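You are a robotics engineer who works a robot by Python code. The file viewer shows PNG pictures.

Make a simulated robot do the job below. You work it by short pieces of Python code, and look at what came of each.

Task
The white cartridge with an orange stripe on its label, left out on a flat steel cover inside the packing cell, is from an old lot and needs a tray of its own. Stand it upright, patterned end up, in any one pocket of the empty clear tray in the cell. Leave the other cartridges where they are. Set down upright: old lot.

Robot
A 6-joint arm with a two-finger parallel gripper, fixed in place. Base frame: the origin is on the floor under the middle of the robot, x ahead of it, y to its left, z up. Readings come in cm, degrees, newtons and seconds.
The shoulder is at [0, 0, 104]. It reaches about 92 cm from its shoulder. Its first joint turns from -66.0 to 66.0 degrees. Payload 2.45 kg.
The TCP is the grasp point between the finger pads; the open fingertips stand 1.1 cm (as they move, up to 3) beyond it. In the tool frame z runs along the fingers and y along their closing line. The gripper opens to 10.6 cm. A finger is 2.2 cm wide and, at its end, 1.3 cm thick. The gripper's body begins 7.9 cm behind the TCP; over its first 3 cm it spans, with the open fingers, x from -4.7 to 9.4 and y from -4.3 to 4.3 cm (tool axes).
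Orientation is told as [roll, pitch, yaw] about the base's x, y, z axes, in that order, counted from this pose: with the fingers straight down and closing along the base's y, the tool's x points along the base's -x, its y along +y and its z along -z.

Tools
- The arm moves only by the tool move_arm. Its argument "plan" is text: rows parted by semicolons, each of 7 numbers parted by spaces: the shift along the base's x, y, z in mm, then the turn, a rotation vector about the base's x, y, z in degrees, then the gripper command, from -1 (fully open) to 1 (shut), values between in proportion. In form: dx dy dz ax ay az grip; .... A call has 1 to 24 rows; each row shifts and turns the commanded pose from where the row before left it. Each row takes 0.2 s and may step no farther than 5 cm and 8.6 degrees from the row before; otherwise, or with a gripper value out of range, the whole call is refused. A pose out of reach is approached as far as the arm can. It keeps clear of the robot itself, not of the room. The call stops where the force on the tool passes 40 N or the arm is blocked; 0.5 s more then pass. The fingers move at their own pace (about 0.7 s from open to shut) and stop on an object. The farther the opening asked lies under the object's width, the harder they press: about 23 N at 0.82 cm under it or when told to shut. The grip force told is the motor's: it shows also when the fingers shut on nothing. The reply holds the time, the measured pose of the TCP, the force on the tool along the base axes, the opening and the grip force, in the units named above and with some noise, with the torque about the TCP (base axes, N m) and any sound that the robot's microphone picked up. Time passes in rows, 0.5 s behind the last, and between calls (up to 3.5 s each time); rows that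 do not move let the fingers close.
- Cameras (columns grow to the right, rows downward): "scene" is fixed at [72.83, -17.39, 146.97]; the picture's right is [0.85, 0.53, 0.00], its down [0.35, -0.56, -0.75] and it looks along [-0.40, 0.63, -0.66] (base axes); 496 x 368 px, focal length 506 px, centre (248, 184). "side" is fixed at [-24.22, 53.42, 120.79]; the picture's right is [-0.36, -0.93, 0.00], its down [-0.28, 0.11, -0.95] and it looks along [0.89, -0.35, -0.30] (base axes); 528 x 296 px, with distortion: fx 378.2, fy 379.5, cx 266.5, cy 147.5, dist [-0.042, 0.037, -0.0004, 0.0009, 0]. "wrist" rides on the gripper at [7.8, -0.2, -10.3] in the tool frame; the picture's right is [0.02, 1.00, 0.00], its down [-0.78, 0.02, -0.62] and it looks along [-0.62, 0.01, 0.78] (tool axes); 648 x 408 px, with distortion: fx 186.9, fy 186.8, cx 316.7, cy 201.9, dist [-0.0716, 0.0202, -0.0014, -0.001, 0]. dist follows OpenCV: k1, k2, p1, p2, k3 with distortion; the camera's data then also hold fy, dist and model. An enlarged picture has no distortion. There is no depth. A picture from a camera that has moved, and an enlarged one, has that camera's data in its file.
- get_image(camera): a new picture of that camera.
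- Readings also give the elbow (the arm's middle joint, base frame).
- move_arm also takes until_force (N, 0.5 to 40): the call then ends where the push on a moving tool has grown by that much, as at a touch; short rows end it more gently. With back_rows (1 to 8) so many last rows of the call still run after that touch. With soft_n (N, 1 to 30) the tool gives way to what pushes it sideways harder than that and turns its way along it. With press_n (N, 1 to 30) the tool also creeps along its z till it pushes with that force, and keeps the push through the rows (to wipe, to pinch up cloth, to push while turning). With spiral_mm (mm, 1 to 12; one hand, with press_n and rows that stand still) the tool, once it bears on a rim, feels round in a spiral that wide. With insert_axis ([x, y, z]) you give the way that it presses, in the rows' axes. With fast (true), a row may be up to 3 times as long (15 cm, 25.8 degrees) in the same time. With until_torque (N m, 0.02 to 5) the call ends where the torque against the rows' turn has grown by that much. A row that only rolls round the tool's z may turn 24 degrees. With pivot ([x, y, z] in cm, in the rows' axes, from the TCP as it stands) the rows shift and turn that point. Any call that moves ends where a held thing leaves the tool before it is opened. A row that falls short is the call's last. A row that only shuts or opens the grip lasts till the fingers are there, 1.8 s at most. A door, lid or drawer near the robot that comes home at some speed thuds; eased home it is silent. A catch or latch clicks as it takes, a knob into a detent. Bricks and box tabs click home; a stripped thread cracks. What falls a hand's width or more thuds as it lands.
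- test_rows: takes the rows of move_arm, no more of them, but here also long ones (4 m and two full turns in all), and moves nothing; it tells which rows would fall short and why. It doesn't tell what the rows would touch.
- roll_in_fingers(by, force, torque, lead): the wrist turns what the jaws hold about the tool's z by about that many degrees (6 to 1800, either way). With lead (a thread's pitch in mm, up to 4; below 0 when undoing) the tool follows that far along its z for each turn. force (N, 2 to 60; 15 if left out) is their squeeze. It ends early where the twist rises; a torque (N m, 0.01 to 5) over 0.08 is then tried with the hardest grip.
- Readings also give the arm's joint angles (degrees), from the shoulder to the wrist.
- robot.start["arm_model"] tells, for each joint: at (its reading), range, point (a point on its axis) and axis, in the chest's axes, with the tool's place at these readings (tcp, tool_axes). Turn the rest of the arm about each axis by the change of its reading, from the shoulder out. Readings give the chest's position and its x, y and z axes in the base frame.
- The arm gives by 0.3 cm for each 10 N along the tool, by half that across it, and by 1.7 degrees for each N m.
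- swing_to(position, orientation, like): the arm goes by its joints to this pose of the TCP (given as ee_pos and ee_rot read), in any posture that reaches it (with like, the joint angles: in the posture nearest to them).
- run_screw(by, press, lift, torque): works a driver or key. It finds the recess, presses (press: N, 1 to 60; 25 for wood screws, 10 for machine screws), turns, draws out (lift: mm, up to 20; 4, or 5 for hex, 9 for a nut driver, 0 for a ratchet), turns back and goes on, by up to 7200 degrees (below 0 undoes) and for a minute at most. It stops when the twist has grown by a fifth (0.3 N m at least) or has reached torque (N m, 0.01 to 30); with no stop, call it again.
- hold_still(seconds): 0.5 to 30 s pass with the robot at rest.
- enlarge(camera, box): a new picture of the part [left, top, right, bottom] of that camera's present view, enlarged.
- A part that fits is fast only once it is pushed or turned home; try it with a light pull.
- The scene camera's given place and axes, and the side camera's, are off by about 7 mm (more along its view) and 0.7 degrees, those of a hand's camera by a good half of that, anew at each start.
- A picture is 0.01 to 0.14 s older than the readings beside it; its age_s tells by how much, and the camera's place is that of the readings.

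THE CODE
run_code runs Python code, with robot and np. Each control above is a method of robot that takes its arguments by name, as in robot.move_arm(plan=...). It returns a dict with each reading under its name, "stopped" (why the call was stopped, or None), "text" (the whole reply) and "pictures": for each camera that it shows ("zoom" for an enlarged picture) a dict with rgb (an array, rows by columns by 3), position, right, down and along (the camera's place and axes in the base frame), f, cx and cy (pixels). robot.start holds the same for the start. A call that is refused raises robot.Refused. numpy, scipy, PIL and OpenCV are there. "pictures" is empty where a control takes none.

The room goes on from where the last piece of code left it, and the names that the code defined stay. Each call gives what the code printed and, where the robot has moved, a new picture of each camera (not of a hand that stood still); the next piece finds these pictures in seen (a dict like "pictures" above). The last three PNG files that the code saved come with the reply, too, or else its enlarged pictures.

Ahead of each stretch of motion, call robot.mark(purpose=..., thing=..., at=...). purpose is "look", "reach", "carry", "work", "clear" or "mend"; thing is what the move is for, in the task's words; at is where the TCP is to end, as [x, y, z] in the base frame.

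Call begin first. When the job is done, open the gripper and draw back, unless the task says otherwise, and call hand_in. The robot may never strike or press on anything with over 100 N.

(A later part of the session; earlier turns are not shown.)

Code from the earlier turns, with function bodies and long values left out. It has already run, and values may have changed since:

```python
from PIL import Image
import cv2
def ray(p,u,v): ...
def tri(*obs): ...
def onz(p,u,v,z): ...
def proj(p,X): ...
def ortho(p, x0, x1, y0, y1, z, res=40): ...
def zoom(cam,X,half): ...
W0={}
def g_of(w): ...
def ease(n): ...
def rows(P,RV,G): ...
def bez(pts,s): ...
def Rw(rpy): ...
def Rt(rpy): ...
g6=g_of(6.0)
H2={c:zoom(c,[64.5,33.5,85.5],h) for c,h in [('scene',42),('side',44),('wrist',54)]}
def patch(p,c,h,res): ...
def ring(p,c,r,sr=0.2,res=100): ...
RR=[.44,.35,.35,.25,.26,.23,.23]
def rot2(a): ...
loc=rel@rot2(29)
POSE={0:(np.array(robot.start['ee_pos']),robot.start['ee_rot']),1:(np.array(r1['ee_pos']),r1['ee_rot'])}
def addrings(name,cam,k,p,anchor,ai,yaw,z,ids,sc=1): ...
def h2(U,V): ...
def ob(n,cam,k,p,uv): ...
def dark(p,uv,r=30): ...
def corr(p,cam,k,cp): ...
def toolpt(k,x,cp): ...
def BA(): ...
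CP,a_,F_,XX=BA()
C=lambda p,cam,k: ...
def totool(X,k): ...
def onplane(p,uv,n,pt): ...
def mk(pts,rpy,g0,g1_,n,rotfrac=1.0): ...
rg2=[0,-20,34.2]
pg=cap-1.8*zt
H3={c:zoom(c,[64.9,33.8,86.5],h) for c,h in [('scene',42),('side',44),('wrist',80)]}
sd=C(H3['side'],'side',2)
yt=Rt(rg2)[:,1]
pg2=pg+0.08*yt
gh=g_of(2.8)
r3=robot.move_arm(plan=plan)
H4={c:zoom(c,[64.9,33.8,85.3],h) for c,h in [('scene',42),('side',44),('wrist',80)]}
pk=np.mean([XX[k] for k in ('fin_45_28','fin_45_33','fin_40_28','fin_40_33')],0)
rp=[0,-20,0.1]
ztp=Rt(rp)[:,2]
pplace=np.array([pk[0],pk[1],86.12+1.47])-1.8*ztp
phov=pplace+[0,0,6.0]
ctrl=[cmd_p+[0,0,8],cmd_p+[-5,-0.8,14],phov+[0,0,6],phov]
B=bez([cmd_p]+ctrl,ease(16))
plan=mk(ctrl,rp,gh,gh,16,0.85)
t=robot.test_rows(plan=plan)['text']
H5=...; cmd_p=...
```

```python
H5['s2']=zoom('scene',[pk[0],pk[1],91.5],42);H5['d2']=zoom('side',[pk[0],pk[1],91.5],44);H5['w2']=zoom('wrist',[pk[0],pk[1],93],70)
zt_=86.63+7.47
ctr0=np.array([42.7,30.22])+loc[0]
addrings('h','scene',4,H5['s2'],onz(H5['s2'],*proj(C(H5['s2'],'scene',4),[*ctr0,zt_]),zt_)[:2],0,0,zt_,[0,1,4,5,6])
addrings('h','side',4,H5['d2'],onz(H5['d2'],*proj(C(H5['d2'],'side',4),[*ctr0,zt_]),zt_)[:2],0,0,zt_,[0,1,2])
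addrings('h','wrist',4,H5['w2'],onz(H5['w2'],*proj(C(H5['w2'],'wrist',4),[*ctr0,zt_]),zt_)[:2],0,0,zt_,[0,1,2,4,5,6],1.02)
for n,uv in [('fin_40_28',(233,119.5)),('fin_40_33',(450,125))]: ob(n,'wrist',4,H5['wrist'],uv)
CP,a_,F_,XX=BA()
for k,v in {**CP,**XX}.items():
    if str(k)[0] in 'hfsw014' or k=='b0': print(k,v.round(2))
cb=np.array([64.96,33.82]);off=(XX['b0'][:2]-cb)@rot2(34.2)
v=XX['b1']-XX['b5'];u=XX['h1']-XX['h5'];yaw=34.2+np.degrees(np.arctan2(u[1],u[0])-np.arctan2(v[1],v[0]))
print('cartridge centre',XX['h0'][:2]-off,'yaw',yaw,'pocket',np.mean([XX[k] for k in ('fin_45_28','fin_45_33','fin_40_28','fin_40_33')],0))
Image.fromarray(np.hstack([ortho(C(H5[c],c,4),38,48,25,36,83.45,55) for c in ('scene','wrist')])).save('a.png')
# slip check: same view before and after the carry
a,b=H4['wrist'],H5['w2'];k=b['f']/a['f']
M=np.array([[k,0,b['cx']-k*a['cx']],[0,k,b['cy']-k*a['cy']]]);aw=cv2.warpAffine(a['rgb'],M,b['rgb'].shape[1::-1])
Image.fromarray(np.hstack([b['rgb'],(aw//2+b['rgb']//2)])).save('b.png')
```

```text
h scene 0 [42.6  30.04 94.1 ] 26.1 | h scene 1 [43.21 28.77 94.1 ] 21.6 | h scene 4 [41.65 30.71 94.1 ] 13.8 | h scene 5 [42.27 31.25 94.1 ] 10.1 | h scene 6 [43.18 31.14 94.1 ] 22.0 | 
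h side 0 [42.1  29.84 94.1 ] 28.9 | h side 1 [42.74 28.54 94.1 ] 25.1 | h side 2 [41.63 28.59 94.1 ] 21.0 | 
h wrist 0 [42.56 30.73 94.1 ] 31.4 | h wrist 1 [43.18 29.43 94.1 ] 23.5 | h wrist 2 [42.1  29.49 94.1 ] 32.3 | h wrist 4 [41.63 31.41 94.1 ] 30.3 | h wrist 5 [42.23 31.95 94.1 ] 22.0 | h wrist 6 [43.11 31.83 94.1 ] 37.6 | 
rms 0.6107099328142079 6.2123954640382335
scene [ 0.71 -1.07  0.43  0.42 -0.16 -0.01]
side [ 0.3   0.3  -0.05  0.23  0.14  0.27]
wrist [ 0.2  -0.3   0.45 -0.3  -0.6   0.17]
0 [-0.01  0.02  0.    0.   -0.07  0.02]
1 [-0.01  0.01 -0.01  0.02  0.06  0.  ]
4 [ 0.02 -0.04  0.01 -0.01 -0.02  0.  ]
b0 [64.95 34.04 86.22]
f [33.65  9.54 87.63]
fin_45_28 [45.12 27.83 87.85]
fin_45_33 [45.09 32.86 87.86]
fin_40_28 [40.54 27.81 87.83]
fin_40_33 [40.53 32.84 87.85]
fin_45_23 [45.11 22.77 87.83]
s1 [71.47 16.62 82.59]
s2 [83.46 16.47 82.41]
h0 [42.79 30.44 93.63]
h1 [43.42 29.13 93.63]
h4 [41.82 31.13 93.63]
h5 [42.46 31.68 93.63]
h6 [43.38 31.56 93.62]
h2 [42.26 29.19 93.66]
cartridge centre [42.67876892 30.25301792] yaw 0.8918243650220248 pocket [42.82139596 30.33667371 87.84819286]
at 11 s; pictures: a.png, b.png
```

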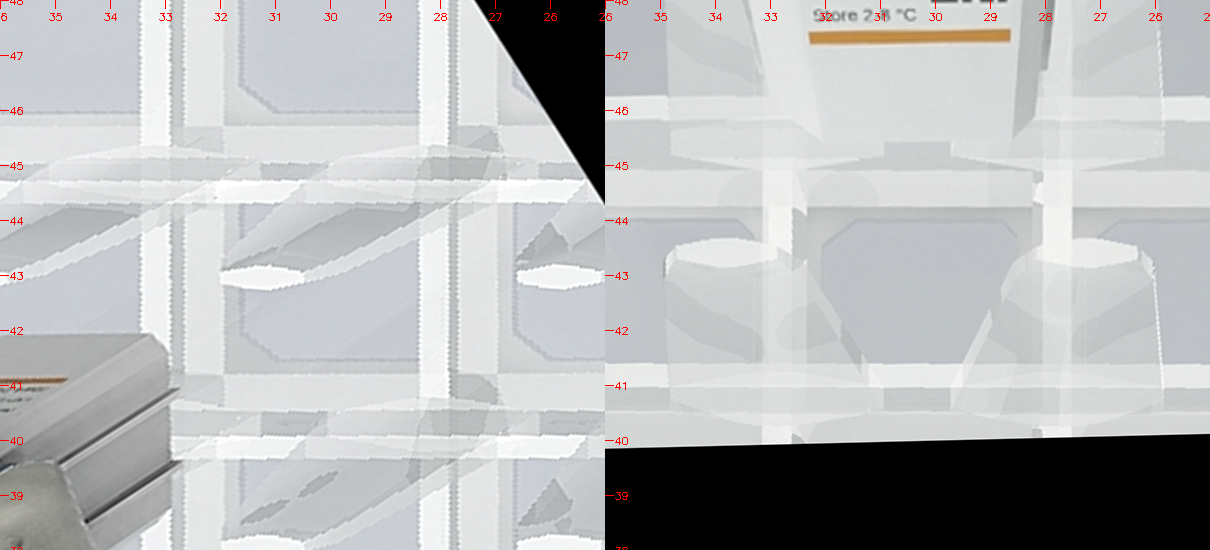

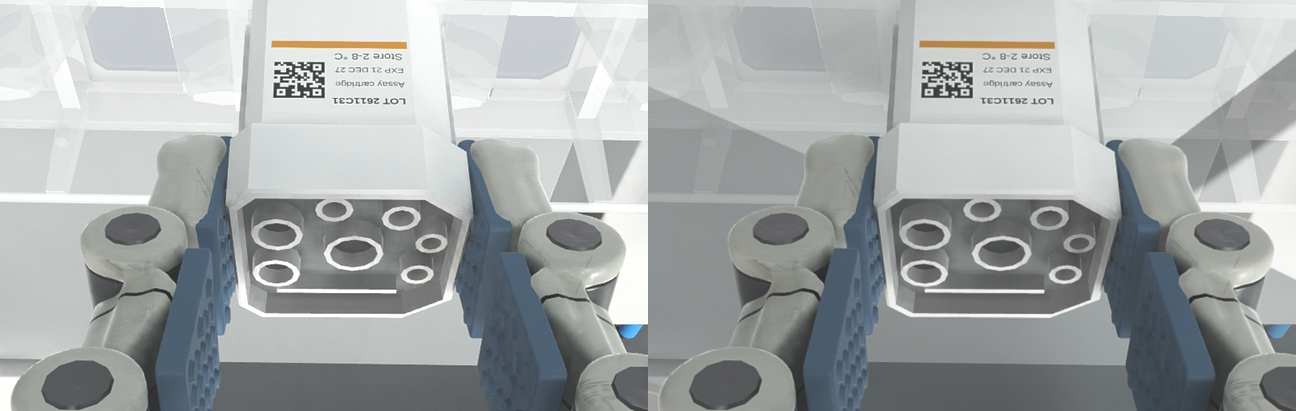

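```python
dz=[2,4]+[5]*9+[3,2,1.5,1,1,1,1,1,1,0.7]
plan='; '.join('0 %.2f %.2f 0 0 %.2f %.3f'%(0.1 if i<4 else 0,-d,-0.1 if i<4 else 0,gh) for i,d in enumerate(dz));print(sum(dz),len(dz))
robot.mark(purpose='carry',thing='white cartridge with an orange stripe',at=[float(v) for v in pplace])
r5=robot.move_arm(plan=plan,until_force=3);print(r5['text'])
POSE[5]=(np.array(r5['ee_pos']),r5['ee_rot'])
H6={c:zoom(c,[pk[0],pk[1],86.5],h) for c,h in [('scene',42),('side',44),('wrist',80)]}
o=[]
for c in H6:
    p=C(H6[c],c,5);X,q=ring(p,[42.79,30.48,87.63],.44,0.4);print(c,X,q);o.append((p,*proj(p,X)))
print(tri(*o),tri(*o[:2]))
```

```text
64.2 21
time_s: 15.2
ee_pos: [42.06, 30.33, 89.37]
ee_rot: [0.0, -20.0, -0.3]
force: [0.0, 0.7, 1.2]
wrist_torque: [-0.03, -0.01, 0.03]
grip_width: 3.8
finger_force: 21.1
joint angles: [-41.4, 30.0, 0.0, 135.4, -13.6, 75.2, 43.4]
elbow: [11.6, 10.24, 131.13]
joints allow a turn about the tool's z of: [120.0, -210.0]
chest position: [0.07, -0.02, 103.96]
chest axes: [[1.0, 0.0, 0.0], [0.0, 1.0, 0.0], [0.0, 0.0, 1.0]]
stopped in row 19: the force on the tool changed by as much as was asked; the commanded pose now lies on the row's line, as far along as the tool got
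scene [42.83 30.53 87.63] 48.464386
side [42.91 30.46 87.63] 26.162691
wrist [43.06 30.45 87.63] 36.258415
(array([42.88, 30.46, 87.7 ]), [0.01, 0.05, 0.05]) (array([42.85, 30.49, 87.67]), [0.01, 0.01])
at 15 s; pictures: scene, wrist, side, 116_zoom.png, 118_zoom.png, 120_zoom.png
```

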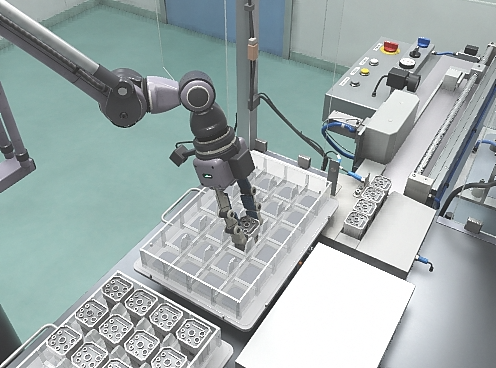

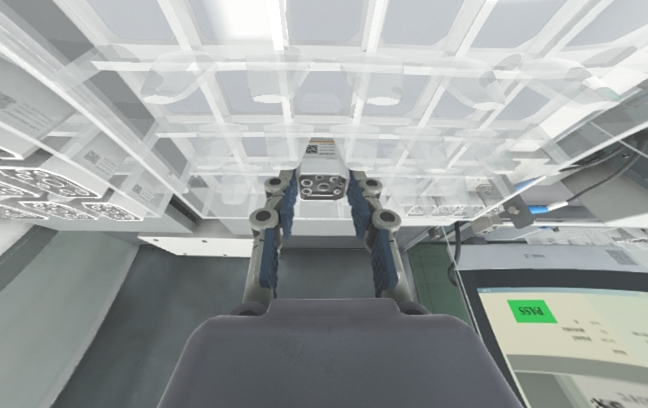

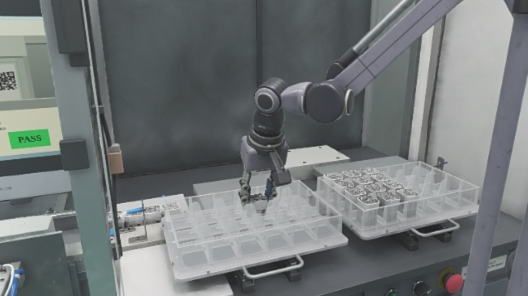

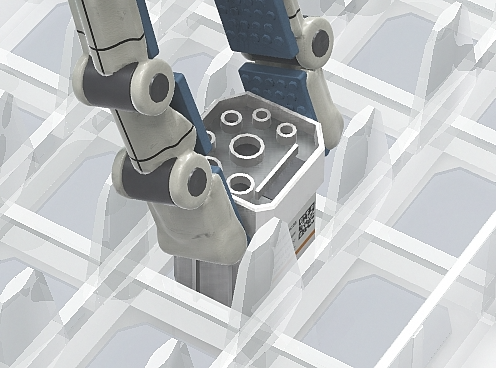

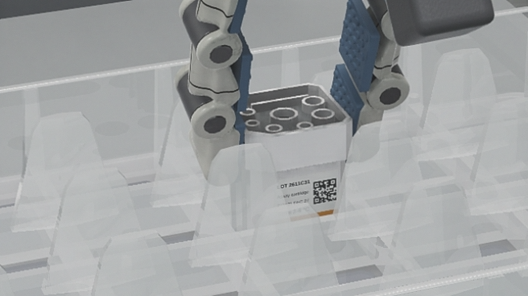

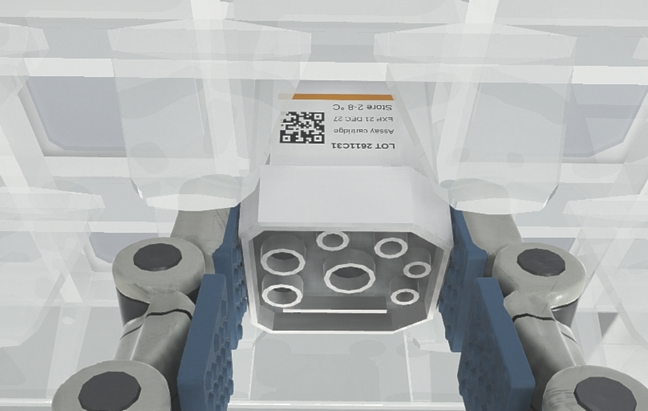

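```python
cmd_p=np.array(r5['ee_pos']);pend=cmd_p+[-7,0,17]
go=g_of(5.4);n=11;s=ease(n)
P=bez([cmd_p,cmd_p+[0,0,6],cmd_p+[-0.5,0,13],pend],s)
G=go+(-1-go)*np.clip((P[:,2]-cmd_p[2]-5)/10,0,1)
plan='0 0 0 0 0 0 %.3f; '%go+rows(P,np.zeros((n+1,3)),G)
robot.mark(purpose='clear',thing='white cartridge with an orange stripe',at=[float(v) for v in pend])
r6=robot.move_arm(plan=plan);print(r6['text'])
POSE[6]=(np.array(r6['ee_pos']),r6['ee_rot'])
H7={c:zoom(c,[pk[0],pk[1],86.5],h) for c,h in [('scene',42),('side',44),('wrist',54)]}
for i in (0,1,2,6):
    o=[]
    for c in H7:
        p=C(H7[c],c,6);X,q=ring(p,XX[f'h{i}']+[0.05,0.05,-6],RR[i],0.35);o.append((p,*proj(p,X)))
    print(i,tri(*o[:2]))
```

```text
time_s: 18.2
ee_pos: [35.18, 30.18, 106.3]
ee_rot: [0.3, -20.1, -0.3]
force: [0.4, 0.1, 0.3]
wrist_torque: [-0.01, 0.02, 0.02]
grip_width: 10.58
finger_force: 0.1
joint angles: [-47.8, 5.6, 0.0, 105.3, -15.1, 76.6, 49.8]
elbow: [1.86, 2.44, 135.14]
joints allow a turn about the tool's z of: [120.0, -220.0]
chest position: [0.07, -0.02, 103.96]
chest axes: [[1.0, 0.0, 0.0], [0.0, 1.0, 0.0], [0.0, 0.0, 1.0]]
0 (array([42.85, 30.48, 87.66]), [0.01, 0.01])
1 (array([43.46, 29.17, 87.66]), [0.01, 0.01])
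2 (array([42.36, 29.23, 87.66]), [0.01, 0.01])
6 (array([43.45, 31.61, 87.67]), [0.01, 0.01])
at 18 s; pictures: scene, wrist, side, 124_zoom.png, 126_zoom.png, 128_zoom.png
```

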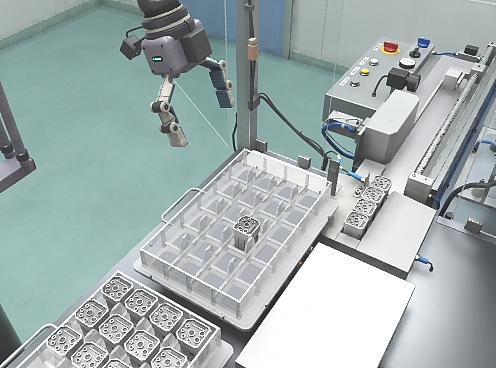

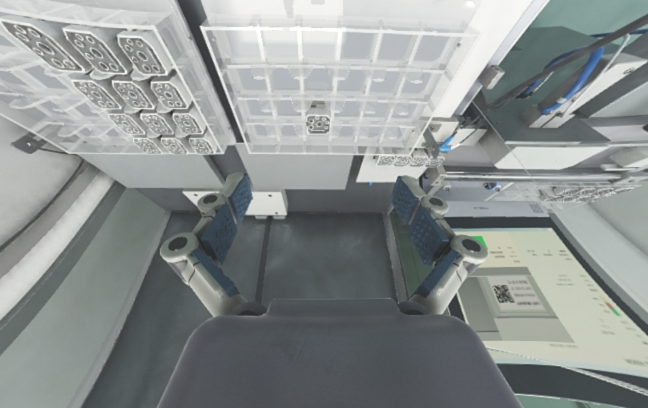

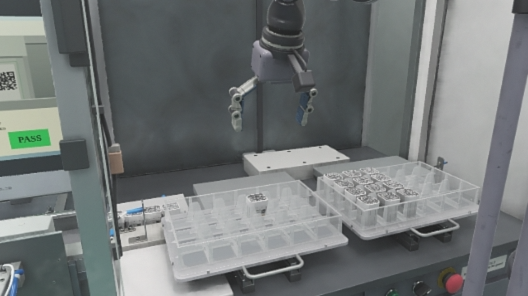

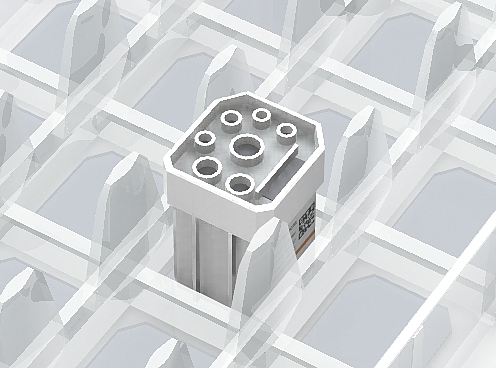

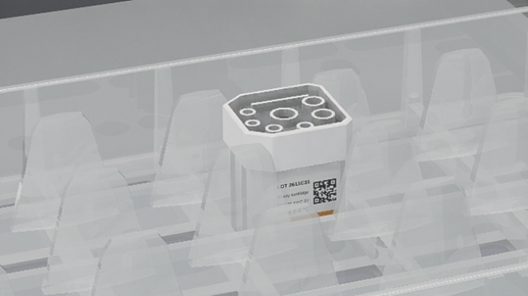

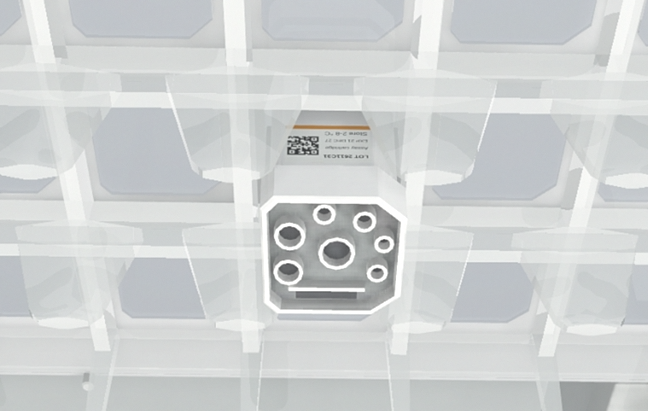

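Request:
hand_in()

```text
Handed in.
```

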